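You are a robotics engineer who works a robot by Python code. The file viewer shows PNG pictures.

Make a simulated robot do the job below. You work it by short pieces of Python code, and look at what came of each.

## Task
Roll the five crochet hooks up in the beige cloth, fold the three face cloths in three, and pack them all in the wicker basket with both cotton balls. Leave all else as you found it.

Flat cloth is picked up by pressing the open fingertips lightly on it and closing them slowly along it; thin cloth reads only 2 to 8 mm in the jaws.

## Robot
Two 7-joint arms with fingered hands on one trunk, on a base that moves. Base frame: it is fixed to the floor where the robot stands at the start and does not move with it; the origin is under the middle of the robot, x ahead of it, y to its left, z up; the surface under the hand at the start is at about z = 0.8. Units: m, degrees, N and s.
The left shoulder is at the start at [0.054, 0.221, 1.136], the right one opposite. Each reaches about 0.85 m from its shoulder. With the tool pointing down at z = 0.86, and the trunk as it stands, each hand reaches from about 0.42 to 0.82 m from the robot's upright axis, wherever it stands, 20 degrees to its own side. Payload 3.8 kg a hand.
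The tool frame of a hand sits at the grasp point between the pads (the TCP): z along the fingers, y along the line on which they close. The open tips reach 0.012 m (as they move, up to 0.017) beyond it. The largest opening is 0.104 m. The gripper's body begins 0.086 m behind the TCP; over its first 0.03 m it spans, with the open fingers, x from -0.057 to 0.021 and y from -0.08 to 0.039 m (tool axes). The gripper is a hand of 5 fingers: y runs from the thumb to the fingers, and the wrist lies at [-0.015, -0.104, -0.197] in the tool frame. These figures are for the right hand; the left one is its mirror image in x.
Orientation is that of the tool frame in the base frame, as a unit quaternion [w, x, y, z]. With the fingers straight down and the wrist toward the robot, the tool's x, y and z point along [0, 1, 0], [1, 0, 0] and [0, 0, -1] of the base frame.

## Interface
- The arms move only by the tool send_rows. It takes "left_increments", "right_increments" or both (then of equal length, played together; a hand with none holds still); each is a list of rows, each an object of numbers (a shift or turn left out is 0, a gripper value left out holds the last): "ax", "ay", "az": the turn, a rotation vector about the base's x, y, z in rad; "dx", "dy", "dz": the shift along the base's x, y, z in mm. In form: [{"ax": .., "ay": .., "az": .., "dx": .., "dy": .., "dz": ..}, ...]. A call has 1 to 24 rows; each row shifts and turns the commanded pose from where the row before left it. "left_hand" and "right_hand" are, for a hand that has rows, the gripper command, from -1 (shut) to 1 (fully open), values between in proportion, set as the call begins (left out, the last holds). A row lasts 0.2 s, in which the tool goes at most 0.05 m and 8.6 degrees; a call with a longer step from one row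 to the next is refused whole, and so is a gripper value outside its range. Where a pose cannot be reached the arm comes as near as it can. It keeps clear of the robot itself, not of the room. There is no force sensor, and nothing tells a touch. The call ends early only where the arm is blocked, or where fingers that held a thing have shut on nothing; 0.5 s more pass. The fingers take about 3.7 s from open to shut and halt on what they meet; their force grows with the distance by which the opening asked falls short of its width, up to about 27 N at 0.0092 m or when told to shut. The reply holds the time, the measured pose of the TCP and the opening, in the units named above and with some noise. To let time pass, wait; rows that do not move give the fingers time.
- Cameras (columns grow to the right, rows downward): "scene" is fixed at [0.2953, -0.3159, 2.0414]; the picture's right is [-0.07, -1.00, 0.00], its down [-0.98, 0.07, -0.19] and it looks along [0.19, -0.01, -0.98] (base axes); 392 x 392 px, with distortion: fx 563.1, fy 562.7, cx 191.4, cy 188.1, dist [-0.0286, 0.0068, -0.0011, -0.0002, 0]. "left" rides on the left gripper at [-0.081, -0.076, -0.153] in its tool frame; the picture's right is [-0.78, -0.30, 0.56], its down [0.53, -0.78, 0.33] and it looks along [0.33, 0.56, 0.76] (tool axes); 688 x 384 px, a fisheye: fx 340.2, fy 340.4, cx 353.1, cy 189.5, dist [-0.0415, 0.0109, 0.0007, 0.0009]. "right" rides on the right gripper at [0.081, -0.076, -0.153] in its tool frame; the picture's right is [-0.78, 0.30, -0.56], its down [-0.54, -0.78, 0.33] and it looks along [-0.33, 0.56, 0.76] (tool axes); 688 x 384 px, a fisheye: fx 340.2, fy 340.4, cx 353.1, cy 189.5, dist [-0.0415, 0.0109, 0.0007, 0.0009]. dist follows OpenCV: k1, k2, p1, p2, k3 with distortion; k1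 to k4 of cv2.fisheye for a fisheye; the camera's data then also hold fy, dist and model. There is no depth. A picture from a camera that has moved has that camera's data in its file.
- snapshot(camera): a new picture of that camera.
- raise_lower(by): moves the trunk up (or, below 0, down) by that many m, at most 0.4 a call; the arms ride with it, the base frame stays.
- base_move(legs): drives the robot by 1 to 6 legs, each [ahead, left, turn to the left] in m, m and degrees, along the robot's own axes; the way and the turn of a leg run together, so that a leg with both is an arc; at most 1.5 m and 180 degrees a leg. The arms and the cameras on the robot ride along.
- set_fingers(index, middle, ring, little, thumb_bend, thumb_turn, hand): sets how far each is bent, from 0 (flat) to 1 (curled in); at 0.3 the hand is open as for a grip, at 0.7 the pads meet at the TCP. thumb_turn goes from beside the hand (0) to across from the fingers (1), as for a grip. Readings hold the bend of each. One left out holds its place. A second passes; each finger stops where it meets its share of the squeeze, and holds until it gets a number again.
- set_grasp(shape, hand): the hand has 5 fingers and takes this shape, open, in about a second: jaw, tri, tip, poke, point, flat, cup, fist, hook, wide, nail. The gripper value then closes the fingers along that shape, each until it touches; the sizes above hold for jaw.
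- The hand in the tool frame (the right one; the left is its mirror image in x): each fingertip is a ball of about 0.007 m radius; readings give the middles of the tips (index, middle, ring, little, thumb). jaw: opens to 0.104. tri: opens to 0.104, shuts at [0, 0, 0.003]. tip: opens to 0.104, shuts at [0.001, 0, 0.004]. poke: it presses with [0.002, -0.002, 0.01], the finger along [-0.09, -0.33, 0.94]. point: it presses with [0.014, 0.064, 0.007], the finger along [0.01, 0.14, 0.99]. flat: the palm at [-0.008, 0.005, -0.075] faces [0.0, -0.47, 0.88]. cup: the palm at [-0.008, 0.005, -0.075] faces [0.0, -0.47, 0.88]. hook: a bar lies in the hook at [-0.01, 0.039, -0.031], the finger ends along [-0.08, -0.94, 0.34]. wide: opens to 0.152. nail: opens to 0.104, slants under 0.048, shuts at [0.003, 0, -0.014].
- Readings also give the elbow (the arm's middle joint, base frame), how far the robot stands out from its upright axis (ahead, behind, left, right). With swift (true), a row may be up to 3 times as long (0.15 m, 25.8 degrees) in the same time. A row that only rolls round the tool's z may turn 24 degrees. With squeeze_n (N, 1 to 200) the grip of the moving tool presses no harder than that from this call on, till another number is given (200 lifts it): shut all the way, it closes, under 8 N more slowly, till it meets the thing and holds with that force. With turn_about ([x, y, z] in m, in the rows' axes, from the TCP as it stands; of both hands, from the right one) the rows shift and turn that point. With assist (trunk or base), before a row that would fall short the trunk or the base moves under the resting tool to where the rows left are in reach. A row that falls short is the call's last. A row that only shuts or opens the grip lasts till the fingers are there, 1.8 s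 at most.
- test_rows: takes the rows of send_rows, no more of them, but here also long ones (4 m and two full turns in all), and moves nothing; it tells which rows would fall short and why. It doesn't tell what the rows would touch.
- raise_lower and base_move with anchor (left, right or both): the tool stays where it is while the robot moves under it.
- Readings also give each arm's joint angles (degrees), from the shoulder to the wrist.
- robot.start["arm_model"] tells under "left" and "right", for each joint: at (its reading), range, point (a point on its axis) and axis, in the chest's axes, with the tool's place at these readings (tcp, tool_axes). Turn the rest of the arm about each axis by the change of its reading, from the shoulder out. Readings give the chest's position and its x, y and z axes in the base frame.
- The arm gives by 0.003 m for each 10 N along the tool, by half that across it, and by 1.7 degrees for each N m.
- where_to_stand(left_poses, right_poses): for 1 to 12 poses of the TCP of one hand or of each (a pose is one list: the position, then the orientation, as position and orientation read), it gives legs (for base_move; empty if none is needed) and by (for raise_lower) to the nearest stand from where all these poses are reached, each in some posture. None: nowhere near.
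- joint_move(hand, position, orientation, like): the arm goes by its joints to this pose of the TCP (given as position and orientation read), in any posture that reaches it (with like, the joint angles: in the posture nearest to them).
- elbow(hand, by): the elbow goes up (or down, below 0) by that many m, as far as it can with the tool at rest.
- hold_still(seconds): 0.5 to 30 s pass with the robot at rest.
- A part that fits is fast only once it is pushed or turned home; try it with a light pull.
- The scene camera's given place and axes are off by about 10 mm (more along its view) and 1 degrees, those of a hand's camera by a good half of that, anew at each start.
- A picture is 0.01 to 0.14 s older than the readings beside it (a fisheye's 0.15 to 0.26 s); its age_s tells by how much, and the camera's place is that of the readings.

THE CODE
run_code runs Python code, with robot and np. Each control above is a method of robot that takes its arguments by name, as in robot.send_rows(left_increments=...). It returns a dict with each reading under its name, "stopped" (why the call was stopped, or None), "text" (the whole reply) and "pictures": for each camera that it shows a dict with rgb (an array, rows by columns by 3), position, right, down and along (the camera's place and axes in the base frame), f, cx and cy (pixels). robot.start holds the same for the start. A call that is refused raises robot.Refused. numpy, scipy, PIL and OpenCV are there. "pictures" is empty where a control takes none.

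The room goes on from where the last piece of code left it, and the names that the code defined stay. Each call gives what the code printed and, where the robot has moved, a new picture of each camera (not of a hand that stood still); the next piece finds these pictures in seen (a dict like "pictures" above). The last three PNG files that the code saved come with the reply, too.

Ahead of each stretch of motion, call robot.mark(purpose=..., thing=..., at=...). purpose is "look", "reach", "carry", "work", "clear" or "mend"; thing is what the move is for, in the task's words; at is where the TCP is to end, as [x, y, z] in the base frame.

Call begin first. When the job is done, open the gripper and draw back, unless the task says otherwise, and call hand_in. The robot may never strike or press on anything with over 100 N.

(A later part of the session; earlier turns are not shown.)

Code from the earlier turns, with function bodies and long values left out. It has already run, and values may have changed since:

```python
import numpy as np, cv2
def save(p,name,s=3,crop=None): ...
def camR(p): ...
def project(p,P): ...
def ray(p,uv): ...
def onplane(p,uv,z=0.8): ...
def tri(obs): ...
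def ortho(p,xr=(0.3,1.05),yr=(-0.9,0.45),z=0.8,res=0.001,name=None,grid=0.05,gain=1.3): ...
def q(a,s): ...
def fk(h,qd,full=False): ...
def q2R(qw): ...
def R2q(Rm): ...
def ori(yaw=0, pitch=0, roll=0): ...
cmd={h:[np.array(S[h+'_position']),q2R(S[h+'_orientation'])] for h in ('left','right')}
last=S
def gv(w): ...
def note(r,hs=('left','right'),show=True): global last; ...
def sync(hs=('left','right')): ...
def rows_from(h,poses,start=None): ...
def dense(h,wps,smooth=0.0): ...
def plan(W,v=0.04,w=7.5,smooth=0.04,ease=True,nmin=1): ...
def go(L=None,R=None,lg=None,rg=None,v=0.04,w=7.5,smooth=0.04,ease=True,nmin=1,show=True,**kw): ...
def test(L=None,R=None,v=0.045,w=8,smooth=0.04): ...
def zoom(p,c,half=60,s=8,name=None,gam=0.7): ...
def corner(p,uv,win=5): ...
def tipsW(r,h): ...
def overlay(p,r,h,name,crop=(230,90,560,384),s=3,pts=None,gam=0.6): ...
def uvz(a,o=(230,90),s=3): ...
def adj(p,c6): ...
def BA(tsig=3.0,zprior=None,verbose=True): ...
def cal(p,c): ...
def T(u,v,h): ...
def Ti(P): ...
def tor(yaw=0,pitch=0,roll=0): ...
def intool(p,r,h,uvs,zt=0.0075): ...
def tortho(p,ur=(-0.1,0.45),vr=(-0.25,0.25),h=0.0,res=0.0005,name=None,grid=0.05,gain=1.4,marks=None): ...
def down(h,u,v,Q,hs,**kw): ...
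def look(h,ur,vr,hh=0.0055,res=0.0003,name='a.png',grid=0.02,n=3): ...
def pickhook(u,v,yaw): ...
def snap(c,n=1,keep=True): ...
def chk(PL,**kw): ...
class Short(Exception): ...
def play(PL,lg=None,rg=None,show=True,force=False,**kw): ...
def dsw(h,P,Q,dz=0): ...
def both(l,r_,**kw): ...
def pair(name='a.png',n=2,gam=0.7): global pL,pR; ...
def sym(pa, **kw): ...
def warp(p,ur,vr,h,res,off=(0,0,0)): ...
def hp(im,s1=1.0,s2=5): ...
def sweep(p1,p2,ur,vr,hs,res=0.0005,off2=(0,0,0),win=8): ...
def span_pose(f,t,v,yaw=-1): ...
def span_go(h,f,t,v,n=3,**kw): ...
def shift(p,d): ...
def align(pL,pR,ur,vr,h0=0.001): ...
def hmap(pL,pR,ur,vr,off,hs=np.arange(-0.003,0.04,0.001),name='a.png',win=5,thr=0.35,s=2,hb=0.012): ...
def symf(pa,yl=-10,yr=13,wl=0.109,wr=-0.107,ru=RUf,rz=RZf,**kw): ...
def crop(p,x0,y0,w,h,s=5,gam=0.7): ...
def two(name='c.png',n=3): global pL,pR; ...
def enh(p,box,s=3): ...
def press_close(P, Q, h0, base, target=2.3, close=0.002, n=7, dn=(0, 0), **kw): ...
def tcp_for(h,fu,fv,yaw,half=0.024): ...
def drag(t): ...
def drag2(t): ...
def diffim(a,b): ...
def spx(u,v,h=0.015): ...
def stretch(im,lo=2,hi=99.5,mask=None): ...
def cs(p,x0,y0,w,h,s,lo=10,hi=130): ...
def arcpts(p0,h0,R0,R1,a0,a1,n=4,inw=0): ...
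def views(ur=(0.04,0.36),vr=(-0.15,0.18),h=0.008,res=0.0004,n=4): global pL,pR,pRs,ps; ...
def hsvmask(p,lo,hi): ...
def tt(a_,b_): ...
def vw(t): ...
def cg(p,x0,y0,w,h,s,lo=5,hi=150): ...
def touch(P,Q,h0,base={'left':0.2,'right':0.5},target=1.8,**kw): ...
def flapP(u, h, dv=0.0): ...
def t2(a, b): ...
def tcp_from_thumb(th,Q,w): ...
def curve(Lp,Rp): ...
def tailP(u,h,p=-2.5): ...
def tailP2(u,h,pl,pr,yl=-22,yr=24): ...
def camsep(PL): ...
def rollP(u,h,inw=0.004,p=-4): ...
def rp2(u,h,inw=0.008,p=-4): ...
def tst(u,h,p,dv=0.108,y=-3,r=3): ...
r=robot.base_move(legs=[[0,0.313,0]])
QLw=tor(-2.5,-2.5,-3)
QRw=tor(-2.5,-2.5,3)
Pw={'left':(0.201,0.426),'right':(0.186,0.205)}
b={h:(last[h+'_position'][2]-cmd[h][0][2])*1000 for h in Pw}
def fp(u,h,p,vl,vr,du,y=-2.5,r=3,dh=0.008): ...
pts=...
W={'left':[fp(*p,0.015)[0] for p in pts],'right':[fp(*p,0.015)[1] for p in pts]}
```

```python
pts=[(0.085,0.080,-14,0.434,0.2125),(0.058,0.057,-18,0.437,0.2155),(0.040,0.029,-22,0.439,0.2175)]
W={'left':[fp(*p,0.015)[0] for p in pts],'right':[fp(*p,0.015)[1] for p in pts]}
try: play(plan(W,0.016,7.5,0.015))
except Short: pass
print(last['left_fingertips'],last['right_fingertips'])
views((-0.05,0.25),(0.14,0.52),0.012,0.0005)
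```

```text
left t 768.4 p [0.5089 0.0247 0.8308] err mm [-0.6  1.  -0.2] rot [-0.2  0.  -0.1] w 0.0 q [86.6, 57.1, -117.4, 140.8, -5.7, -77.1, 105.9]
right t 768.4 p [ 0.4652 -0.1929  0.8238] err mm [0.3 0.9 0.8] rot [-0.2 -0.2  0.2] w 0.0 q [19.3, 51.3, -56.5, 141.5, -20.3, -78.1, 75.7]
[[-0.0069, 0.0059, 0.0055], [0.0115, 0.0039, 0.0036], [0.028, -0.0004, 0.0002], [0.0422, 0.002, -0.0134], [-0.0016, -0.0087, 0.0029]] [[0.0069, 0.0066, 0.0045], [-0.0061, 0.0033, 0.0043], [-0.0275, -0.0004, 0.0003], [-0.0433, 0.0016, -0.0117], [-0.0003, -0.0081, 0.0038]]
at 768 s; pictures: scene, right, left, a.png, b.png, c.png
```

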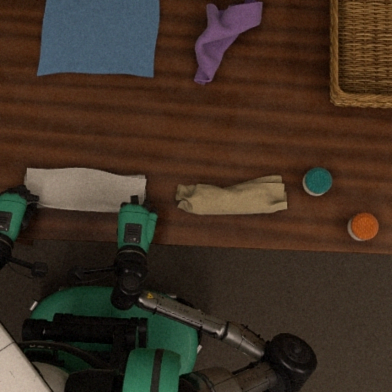

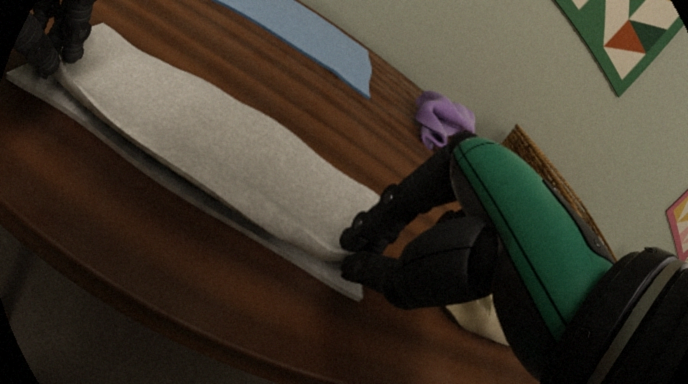

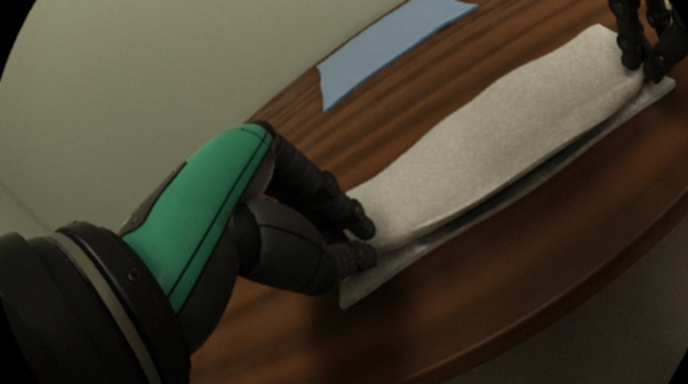

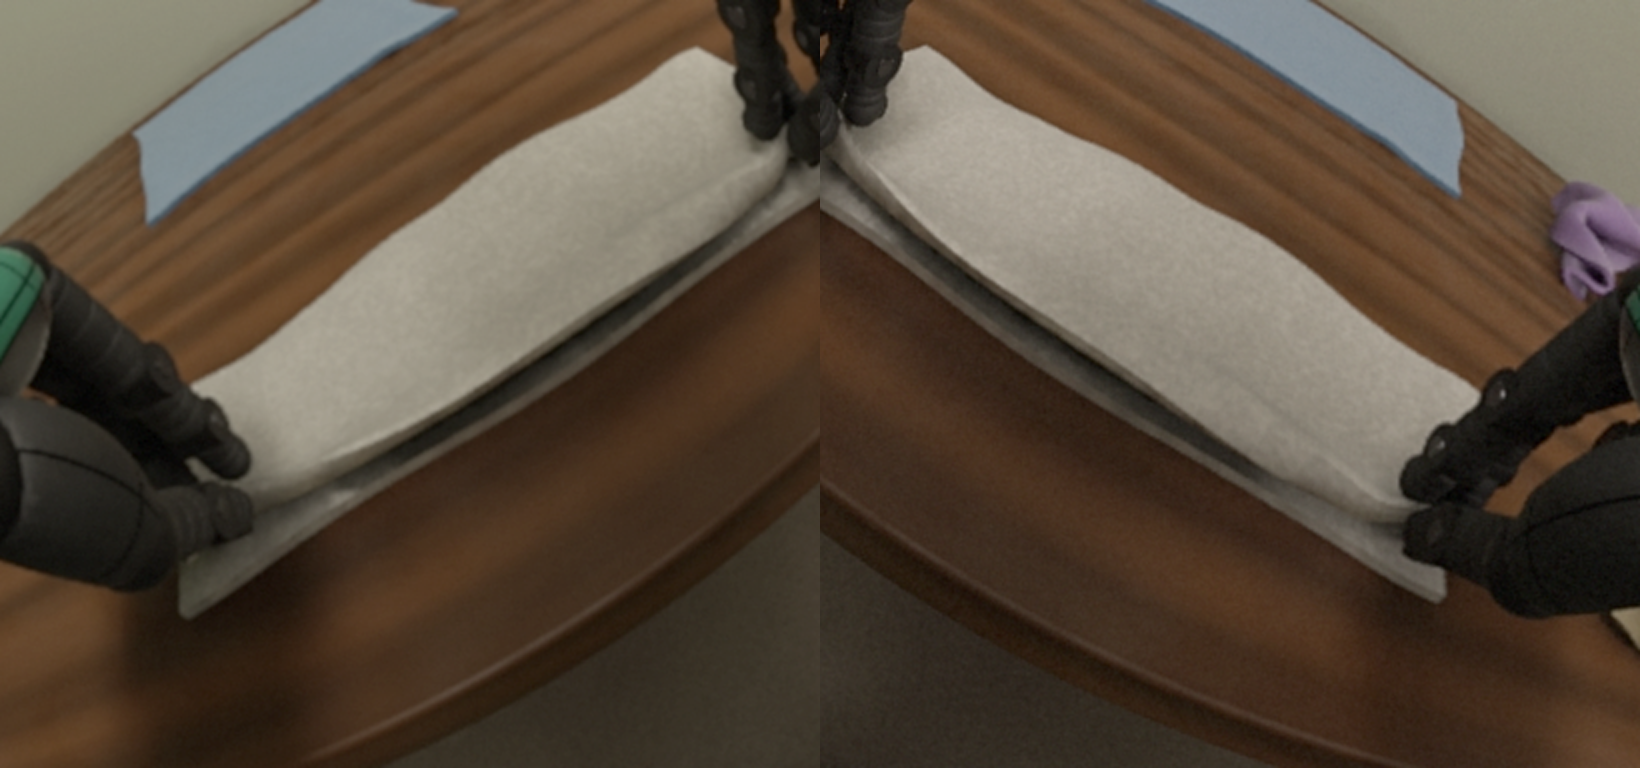

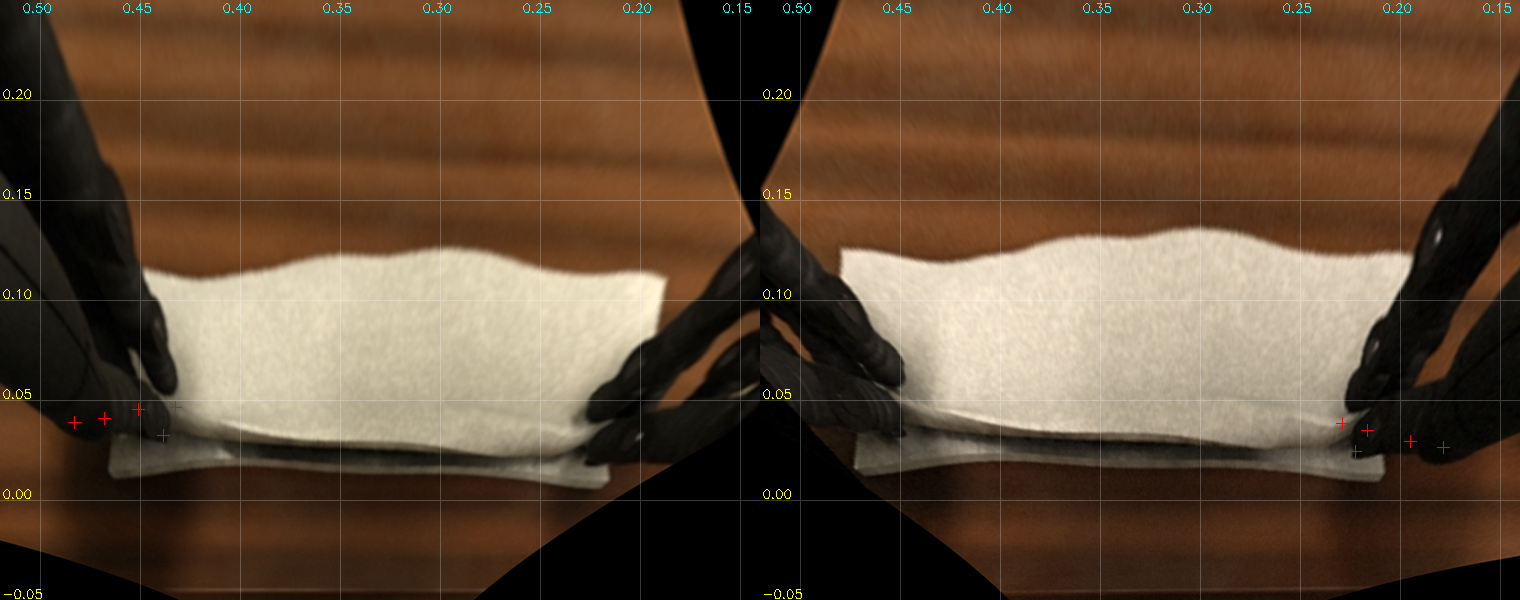

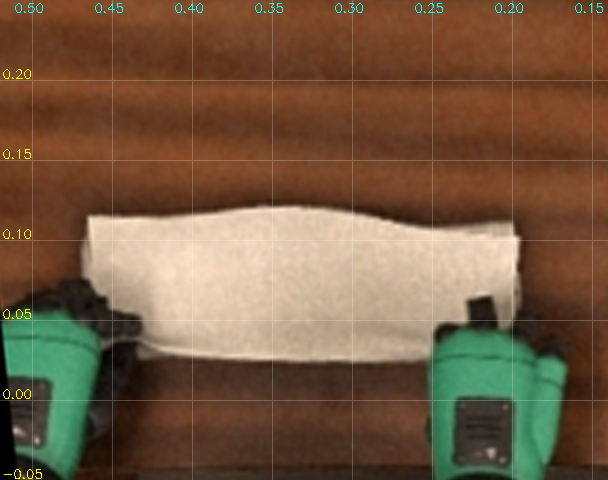

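```python
robot.mark(purpose='clear',thing='white face cloth',at=T(0.037,0.44,0.06).tolist())
a=fp(0.036,0.034,-22,0.440,0.2165,0.015)
try: go(L=[a[0]],R=[a[1]],lg=gv(0.034),rg=gv(0.034),nmin=5,show=False)
except Short: pass
robot.mark(purpose='reach',thing='blue face cloth',at=T(0.378,0.425,0.024).tolist())
pts=[(0.036,0.065,-18,0.442,0.215,0.015,-2.5),(0.14,0.075,-8,0.44,0.215,0.012,-1.5),(0.36,0.055,-2.5,0.436,0.218,0.004,0),(0.378,0.026,-2.5,0.436,0.218,0.003,0)]
go(L=[fp(*p)[0] for p in pts],R=[fp(*p)[1] for p in pts],v=0.035,smooth=0.04)
views((-0.02,0.64),(0.14,0.52),0.006,0.0008)
```

```text
TEST: right hand would fall short: row 1 (row 1: joint 4 at its end (1 is at the shoulder); short by 0.008 m and 1.0 degrees; another posture of the arm reaches the last pose; with assist the robot looks for a place from which the rows are in reach)
left fingertips at the last pose, as now bent (base frame): [[0.868, -0.033, 0.826], [0.87, -0.016, 0.824], [0.872, 0.001, 0.827], [0.876, 0.016, 0.839], [0.82, -0.02, 0.824]]
right fingertips at the last pose, as now bent (base frame): [[0.836, -0.236, 0.818], [0.834, -0.253, 0.817], [0.833, -0.269, 0.82], [0.832, -0.286, 0.831], [0.787, -0.235, 0.816]]
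Traceback (most recent call last):
  File "code300", line 7, in <module>
    go(L=[fp(*p)[0] for p in pts],R=[fp(*p)[1] for p in pts],v=0.035,smooth=0.04)
    ~~^^^^^^^^^^^^^^^^^^^^^^^^^^^^^^^^^^^^^^^^^^^^^^^^^^^^^^^^^^^^^^^^^^^^^^^^^^^
  File "code4", line 77, in go
    return play(plan(W,v,w,smooth,ease,nmin),lg,rg,show,**kw)
  File "code31", line 15, in play
    if not force and 'assist' not in kw and not chk(PL): raise Short()
                                                         ^^^^^^^^^^^^^
Short
at 770 s; pictures: scene, right, left
```

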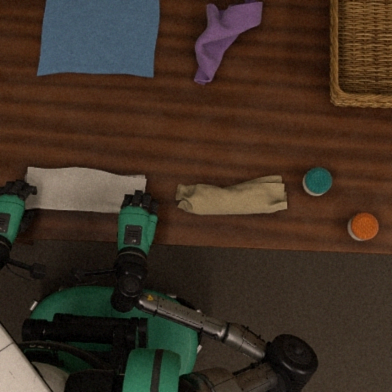

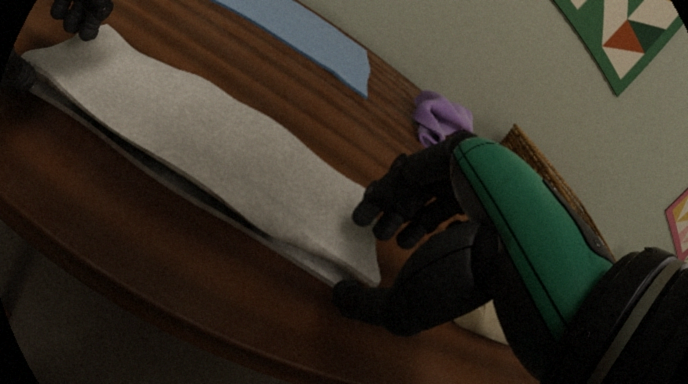

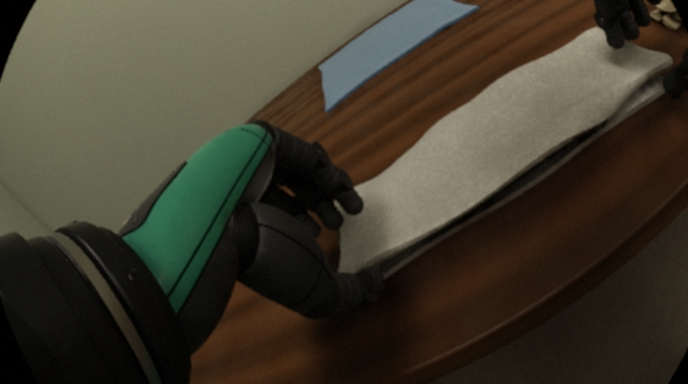

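```python
pts=[(0.036,0.046,-12,0.441,0.216,0.015,-2.5),(0.04,0.066,-5,0.442,0.215,0.015,-2.5),(0.14,0.075,-3,0.44,0.215,0.012,-1.5),(0.36,0.055,-2.5,0.436,0.218,0.004,0),(0.378,0.026,-2.5,0.436,0.218,0.003,0)]
go(L=[fp(*p)[0] for p in pts],R=[fp(*p)[1] for p in pts],v=0.035,smooth=0.03)
views((-0.02,0.64),(0.14,0.52),0.006,0.0008)
```

```text
left t 773.8 p [ 0.8436 -0.0232  0.8274] err mm [-0.4  1.4 -0.6] rot [-0.2  0.2 -0.2] w 0.0354 q [89.5, 10.6, -97.0, 36.1, 71.5, -42.0, 37.4]
right t 773.8 p [ 0.8116 -0.2382  0.8209] err mm [-0.2  2.   0.9] rot [-0.1  0.   0. ] w 0.0327 q [71.7, 6.3, -44.0, 38.9, 27.6, -54.1, 25.6]
at 774 s; pictures: scene, right, left, a.png, b.png, c.png
```

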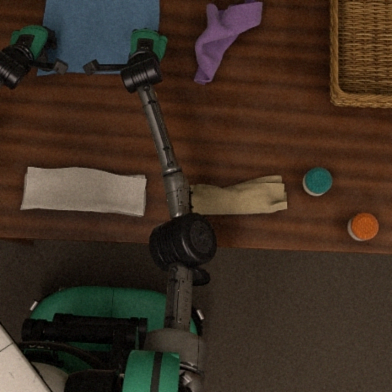

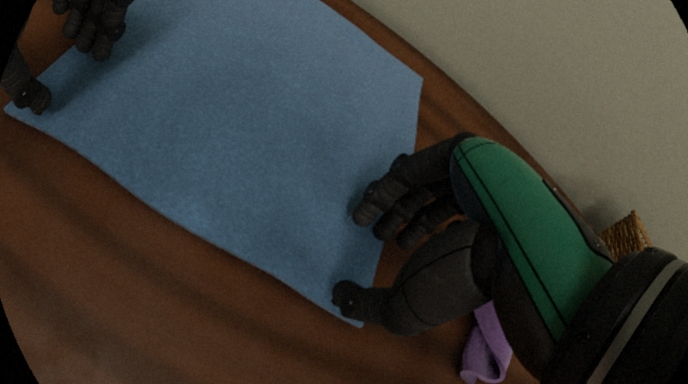

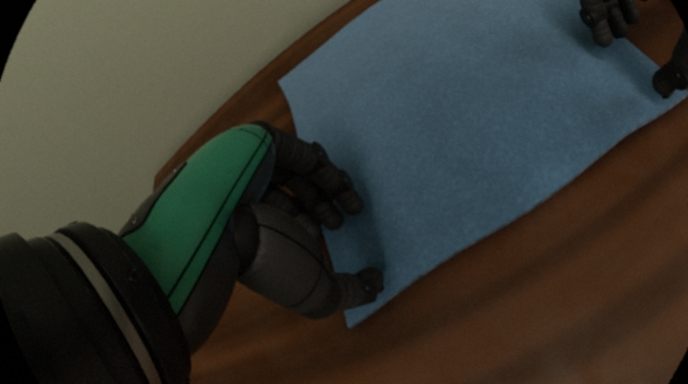

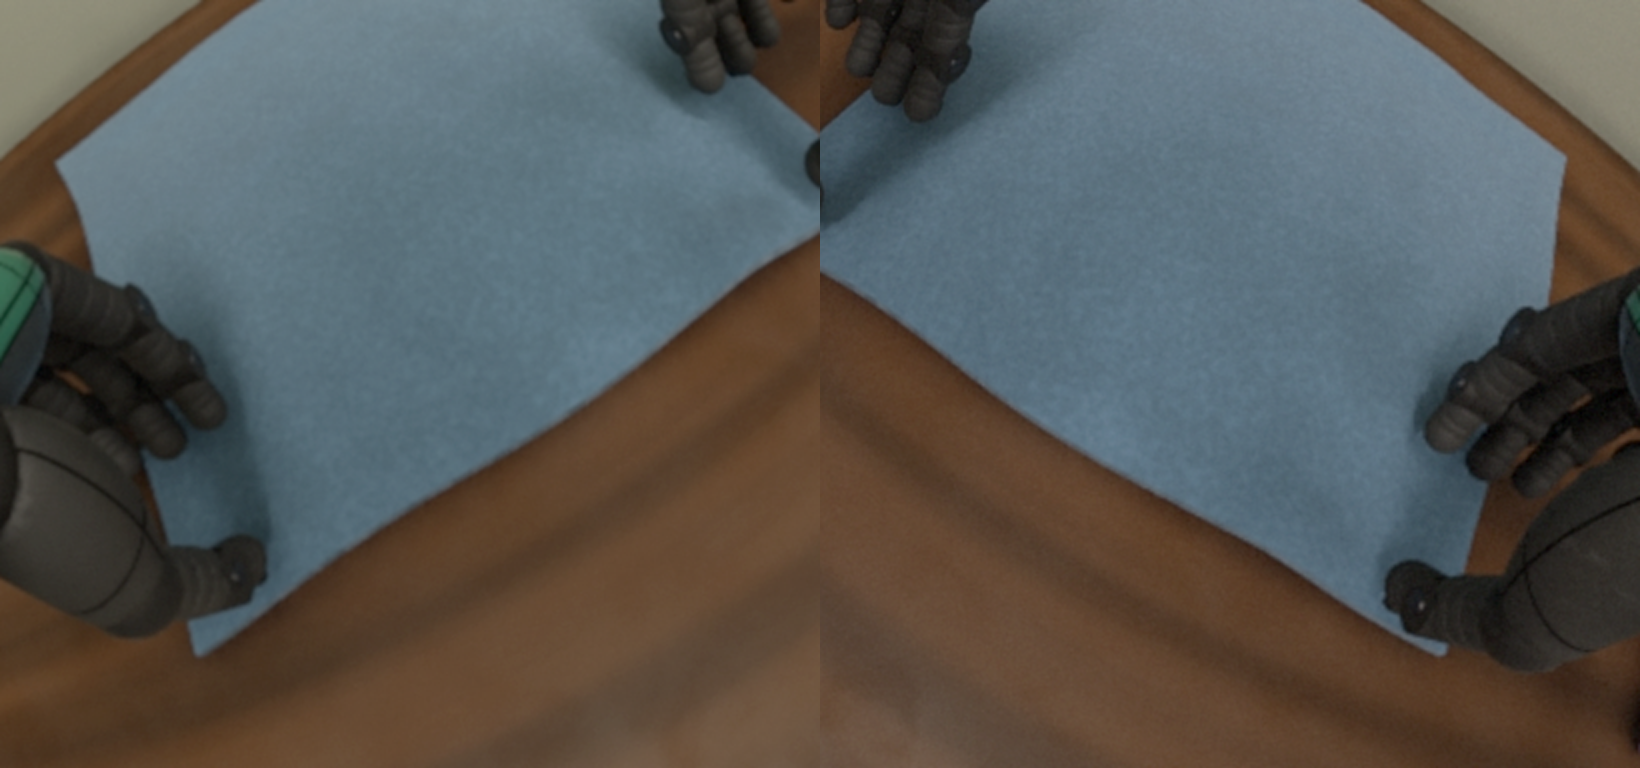

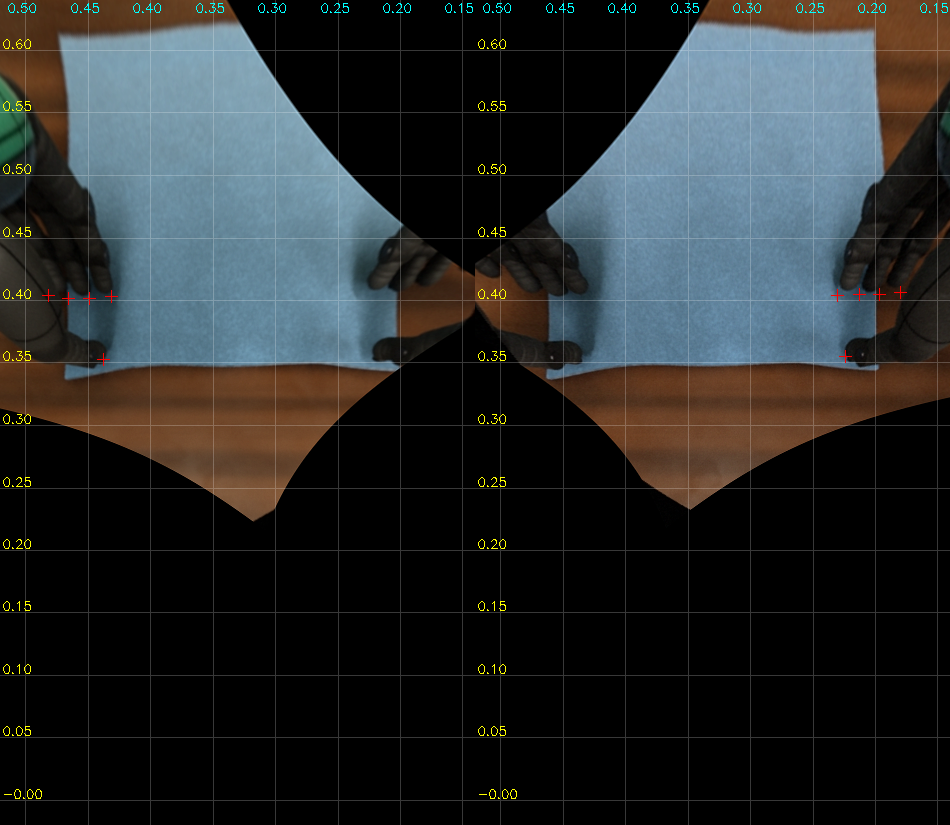

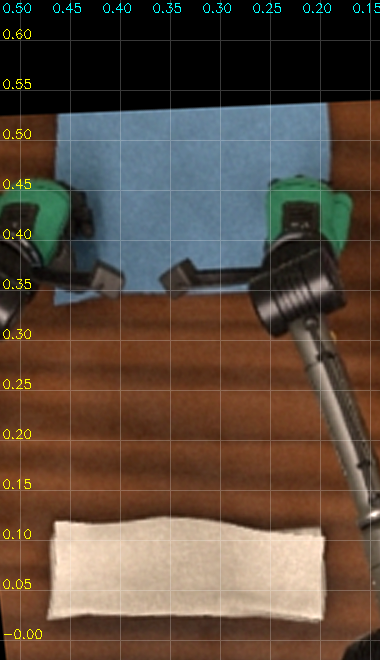

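```python
QLb=tor(0,-2.5,-3); QRb=tor(0,-2.5,3)
Pb={'left':(0.378,0.436),'right':(0.375,0.218)}
H=touch(Pb,{'left':QLb,'right':QRb},{'left':0.014,'right':0.0055},base={'left':-0.3,'right':0.5},target=1.5)
print(H)
robot.mark(purpose='work',thing='blue face cloth',at=T(0.188,0.436,0.014).tolist())
go(L=[(T(0.188,0.436,0.0142),QLb)],R=[(T(0.184,0.218,0.0058),QRb)],v=0.022)
views((0.08,0.46),(0.14,0.52),0.006,0.0005)
```

```text
press {'left': 1.9, 'right': 0.5} {'left': 0.014, 'right': 0.0055}
press {'left': 1.0, 'right': 1.8} {'left': 0.0144, 'right': 0.003}
{'left': np.float64(0.01389999999999997), 'right': np.float64(0.0032999999999999683)}
left t 777.8 p [0.656  0.0014 0.8174] err mm [0.3 0.5 1.2] rot [-0.4  0.  -0.2] w 0.0294 q [96.0, 42.2, -108.0, 104.0, 41.7, -55.9, 83.1]
right t 777.8 p [ 0.6226 -0.2133  0.8089] err mm [0.1 1.3 1.1] rot [0.2 0.  0. ] w 0.0216 q [42.4, 32.4, -44.8, 104.9, 20.1, -75.7, 48.5]
at 778 s; pictures: scene, right, left, a.png, b.png, c.png
```

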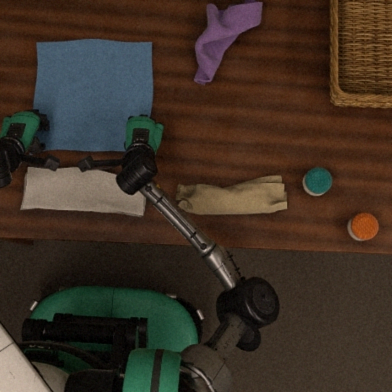

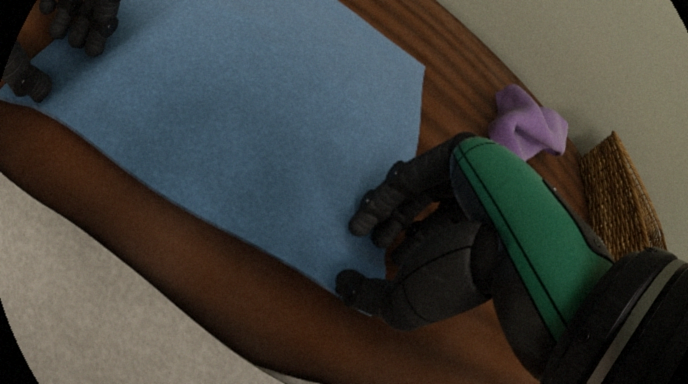

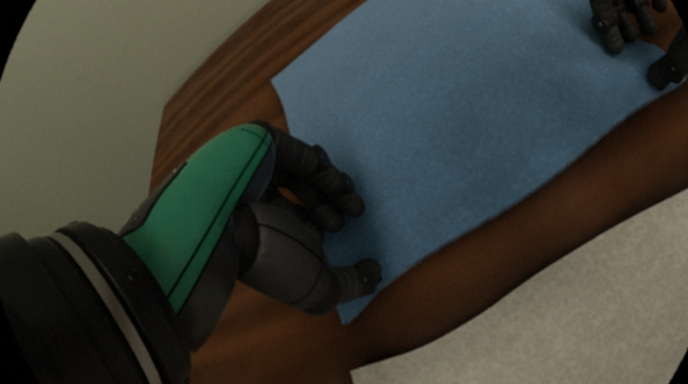

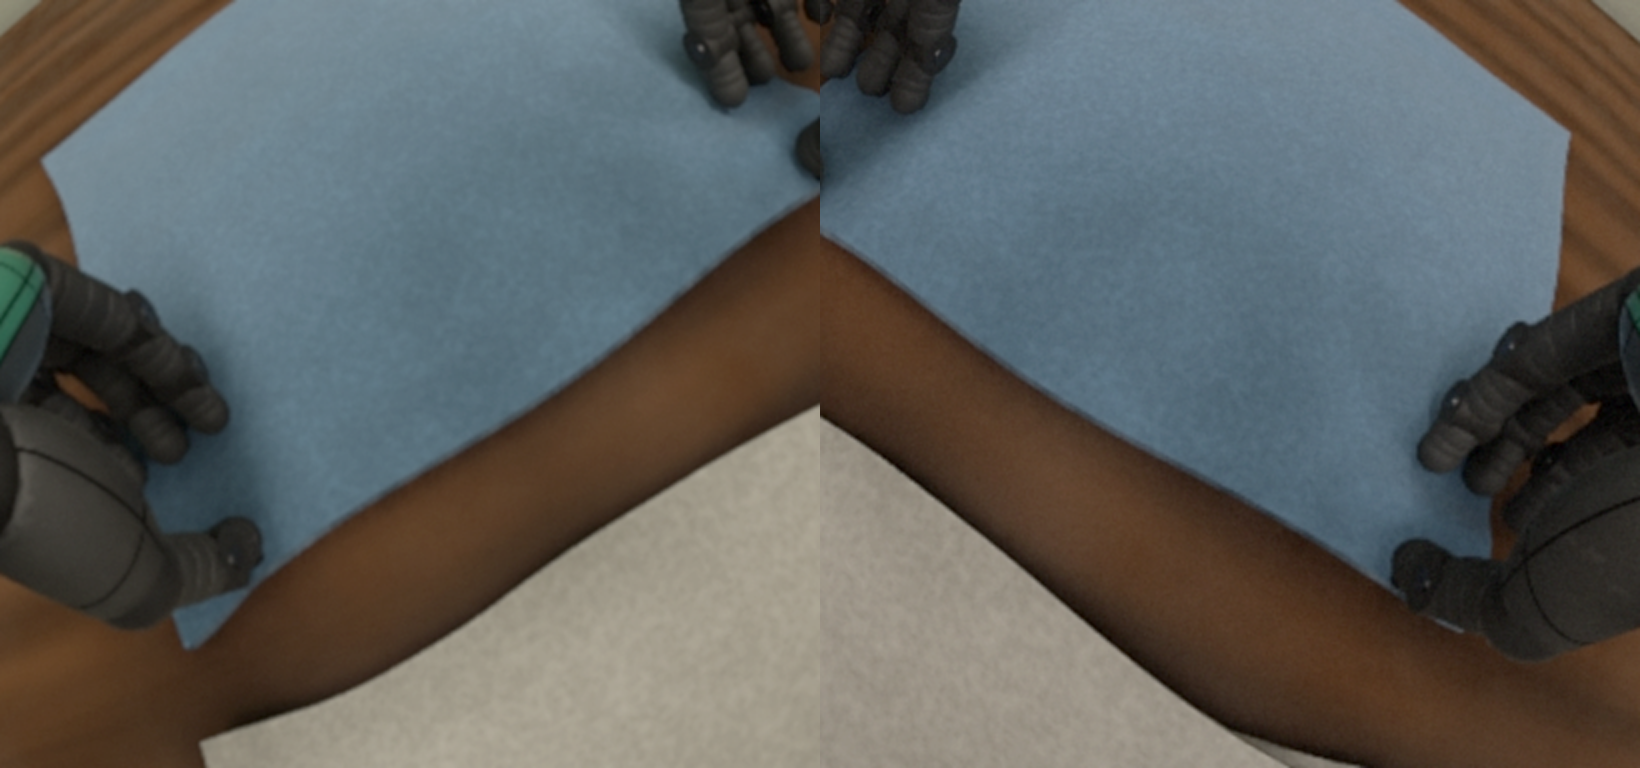

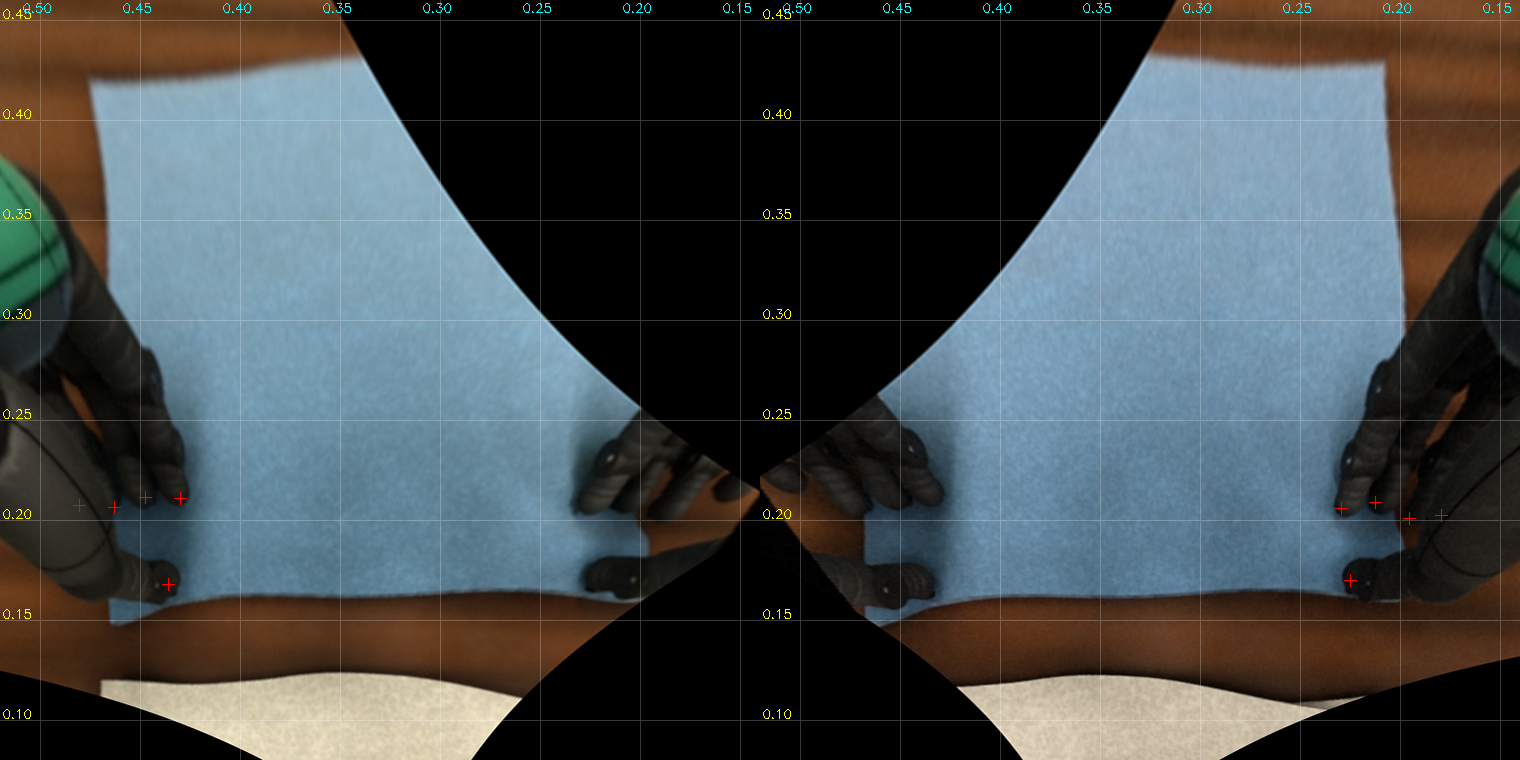

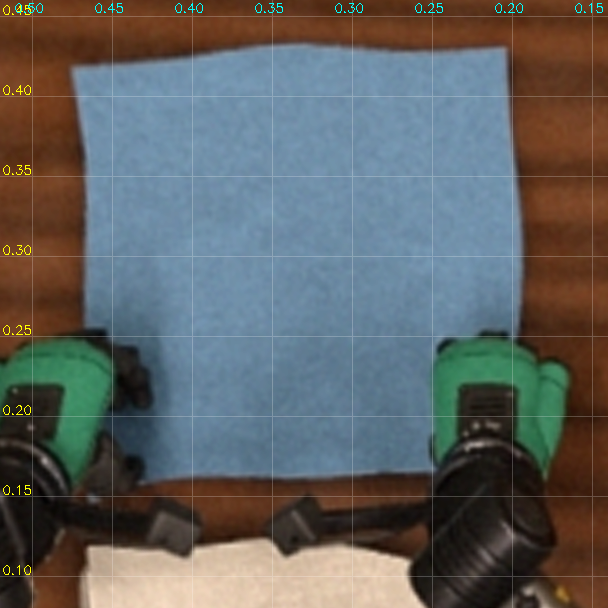

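```python
QLb=tor(1,-2.5,-3); QRb=tor(1,-2.5,3)
Pb={'left':(0.332,0.444),'right':(0.333,0.220)}
robot.mark(purpose='reach',thing='blue face cloth',at=T(0.332,0.444,0.013).tolist())
go(L=[(T(0.188,0.436,0.034),QLb),(T(0.26,0.44,0.045),QLb),(T(0.327,0.444,0.036),QLb),(T(*Pb['left'],0.024),QLb)],R=[(T(0.184,0.218,0.026),QRb),(T(0.26,0.219,0.037),QRb),(T(0.328,0.22,0.028),QRb),(T(*Pb['right'],0.015),QRb)],v=0.03,smooth=0.02,lg=gv(0.034),rg=gv(0.034))
print(last['left_fingertips'],last['right_fingertips'])
press_close(Pb,{'left':QLb,'right':QRb},{'left':0.0132,'right':0.003},{'left':0.0,'right':0.4},target=2.4,close=0.002,n=7)
views((0.08,0.46),(0.14,0.52),0.006,0.0005)
```

```text
left t 779.7 p [ 0.7997 -0.0095  0.8267] err mm [0.2 1.  0.7] rot [ 0.1  0.2 -0.1] w 0.0346 q [93.7, 23.3, -103.6, 61.6, 62.1, -44.8, 56.7]
right t 779.7 p [ 0.7706 -0.2313  0.8183] err mm [0.1 1.3 1.3] rot [-0.1  0.1  0.1] w 0.0327 q [63.2, 14.9, -45.4, 60.7, 26.5, -61.7, 32.0]
[[-0.0055, 0.0246, 0.0043], [0.0112, 0.0238, 0.0037], [0.0265, 0.024, 0.0001], [0.0428, 0.0266, -0.0109], [0.0005, -0.025, 0.0028]] [[0.0062, 0.0239, 0.0044], [-0.0109, 0.0244, 0.0048], [-0.0277, 0.0243, 0.0008], [-0.0439, 0.027, -0.0117], [-0.0001, -0.025, 0.003]]
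press {'left': np.float64(2.7), 'right': np.float64(1.4)} {'left': 0.0132, 'right': 0.003}
left t 782.3 p [ 0.7994 -0.0104  0.8189] err mm [-0.1  0.1  3.4] rot [ 0.1 -0.1 -0.2] w 0.0 q [92.7, 22.9, -103.6, 60.8, 61.2, -43.8, 57.1]
right t 782.3 p [ 0.7702 -0.2307  0.8074] err mm [-0.3  1.9  3.4] rot [-0.1 -0.2  0.1] w 0.0 q [62.5, 14.4, -45.6, 59.4, 25.9, -60.0, 32.1]
left [[-0.0052, 0.0044, 0.0047], [0.0114, 0.0031, 0.0038], [0.0287, 0.0001, -0.0003], [0.0435, 0.0024, -0.0122], [-0.0011, -0.012, 0.0042]]
right [[0.0071, 0.0047, 0.0042], [-0.0107, 0.004, 0.0042], [-0.0271, 0.0005, 0.0001], [-0.0432, 0.0011, -0.0126], [-0.001, -0.0084, 0.0039]]
at 783 s; pictures: scene, right, left, a.png, b.png, c.png
```

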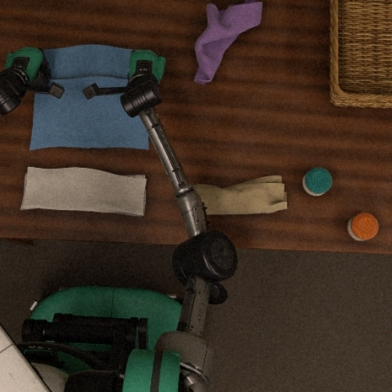

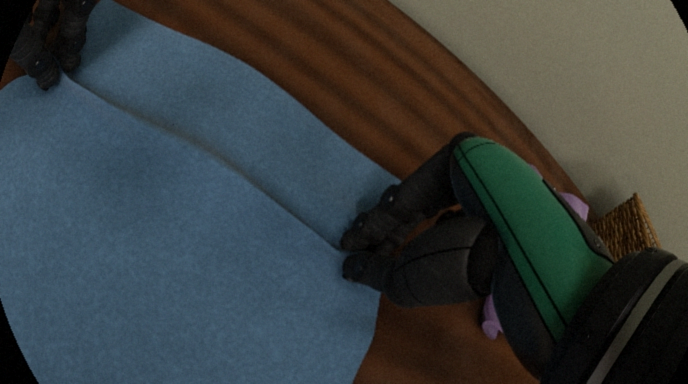

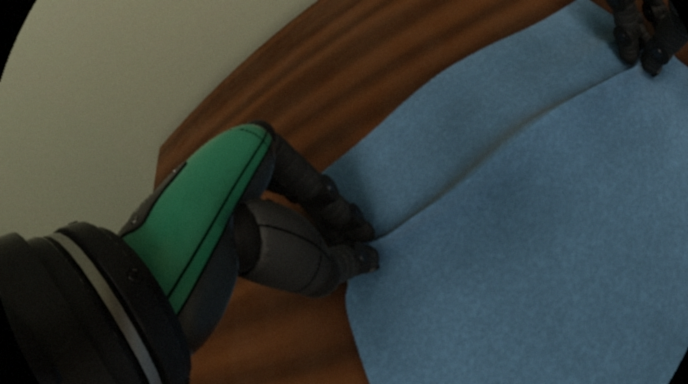

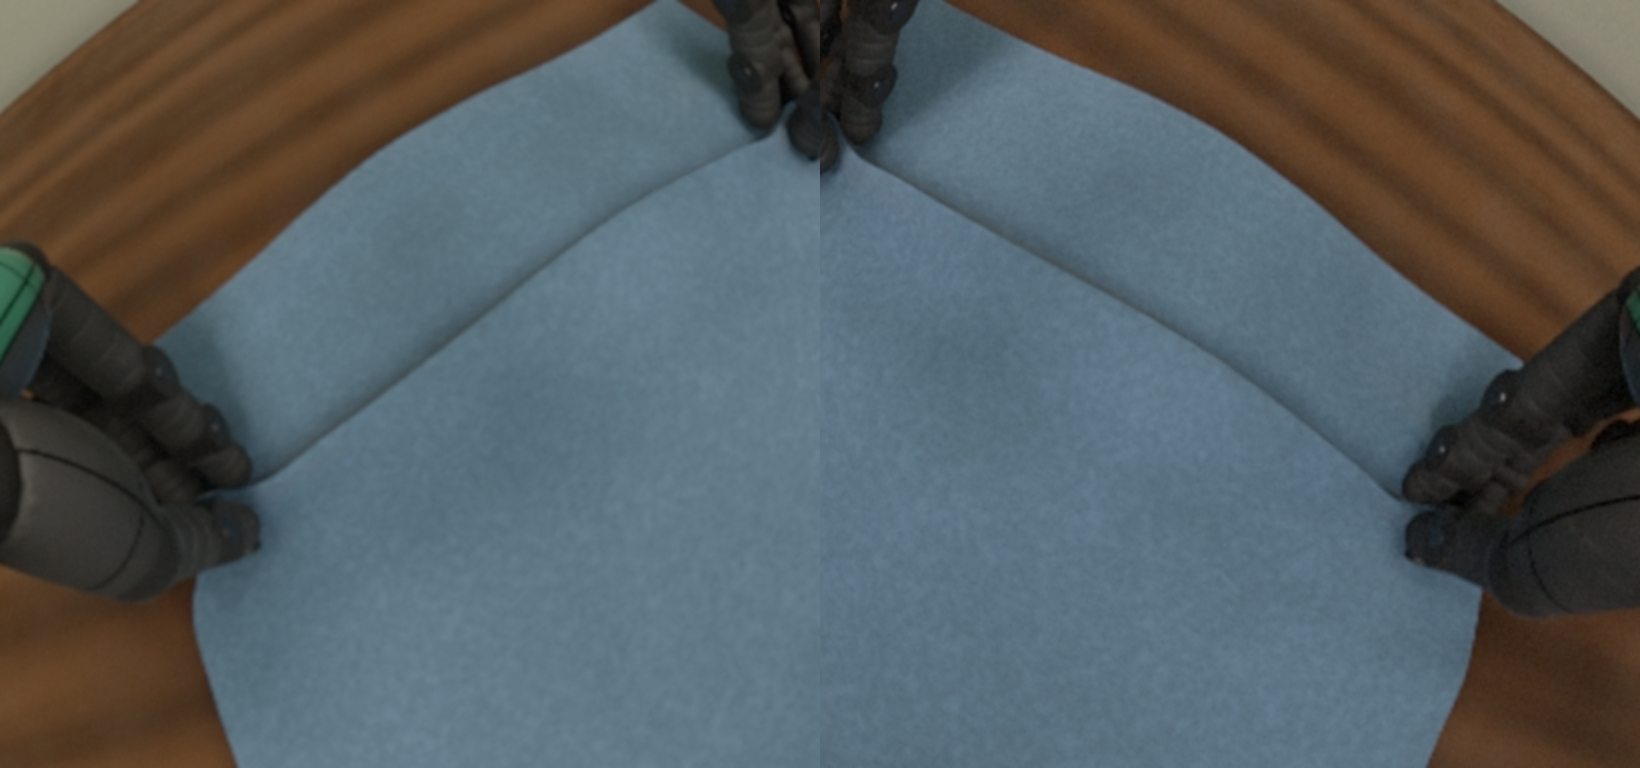

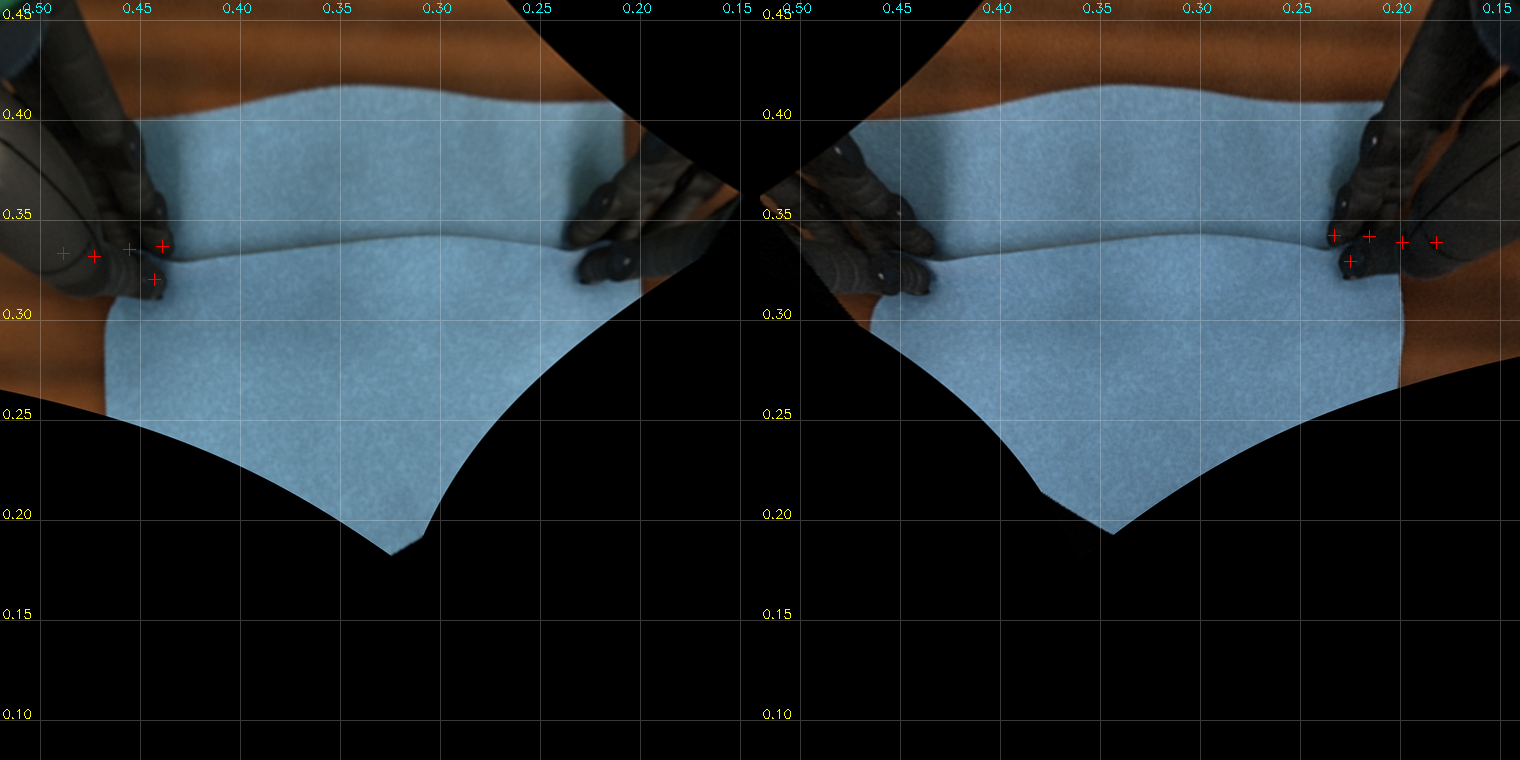

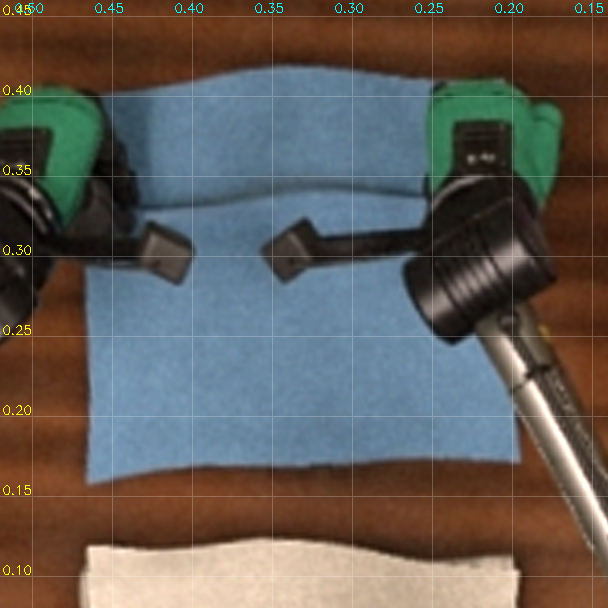

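```python
robot.mark(purpose='work',thing='blue face cloth',at=T(0.173,0.441,0.029).tolist())
pts=[(0.327,0.026,-2.5,0.444,0.220,-0.001,1,3,0.0095),(0.309,0.050,-4,0.4435,0.2195,-0.001,1,3,0.009),(0.281,0.075,-7,0.443,0.219,-0.001,1,3,0.009),(0.246,0.090,-10,0.4425,0.2185,-0.002,1),(0.217,0.080,-14,0.442,0.218,-0.002,1),(0.190,0.057,-18,0.4415,0.2175,-0.003,1),(0.173,0.029,-22,0.441,0.217,-0.003,1)]
W={'left':[fp(*p)[0] for p in pts],'right':[fp(*p)[1] for p in pts]}
try: play(plan(W,0.016,7.5,0.015))
except Short: pass
print(last['left_fingertips'],last['right_fingertips'])
views((0.08,0.36),(0.14,0.52),0.012,0.0005)
```

```text
left t 786.4 p [0.641  0.009  0.8317] err mm [-0.5  1.2  0.7] rot [-0.3  0.   0. ] w 0.0 q [89.7, 47.9, -109.4, 117.0, 7.6, -64.2, 102.3]
right t 786.4 p [ 0.6139 -0.2129  0.8237] err mm [-0.6  1.6  0.7] rot [-0.2 -0.   0. ] w 0.0 q [32.1, 38.7, -46.4, 116.0, -2.7, -63.0, 59.7]
[[-0.0078, 0.0056, 0.0049], [0.0126, 0.0, 0.0031], [0.0282, -0.0013, 0.0006], [0.0435, 0.0024, -0.0122], [-0.0029, -0.0095, 0.0043]] [[0.0071, 0.0047, 0.0042], [-0.0122, 0.0036, 0.0042], [-0.0266, -0.0014, -0.0002], [-0.0432, 0.0011, -0.0126], [-0.0017, -0.0072, 0.0043]]
at 786 s; pictures: scene, right, left, a.png, b.png, c.png
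```

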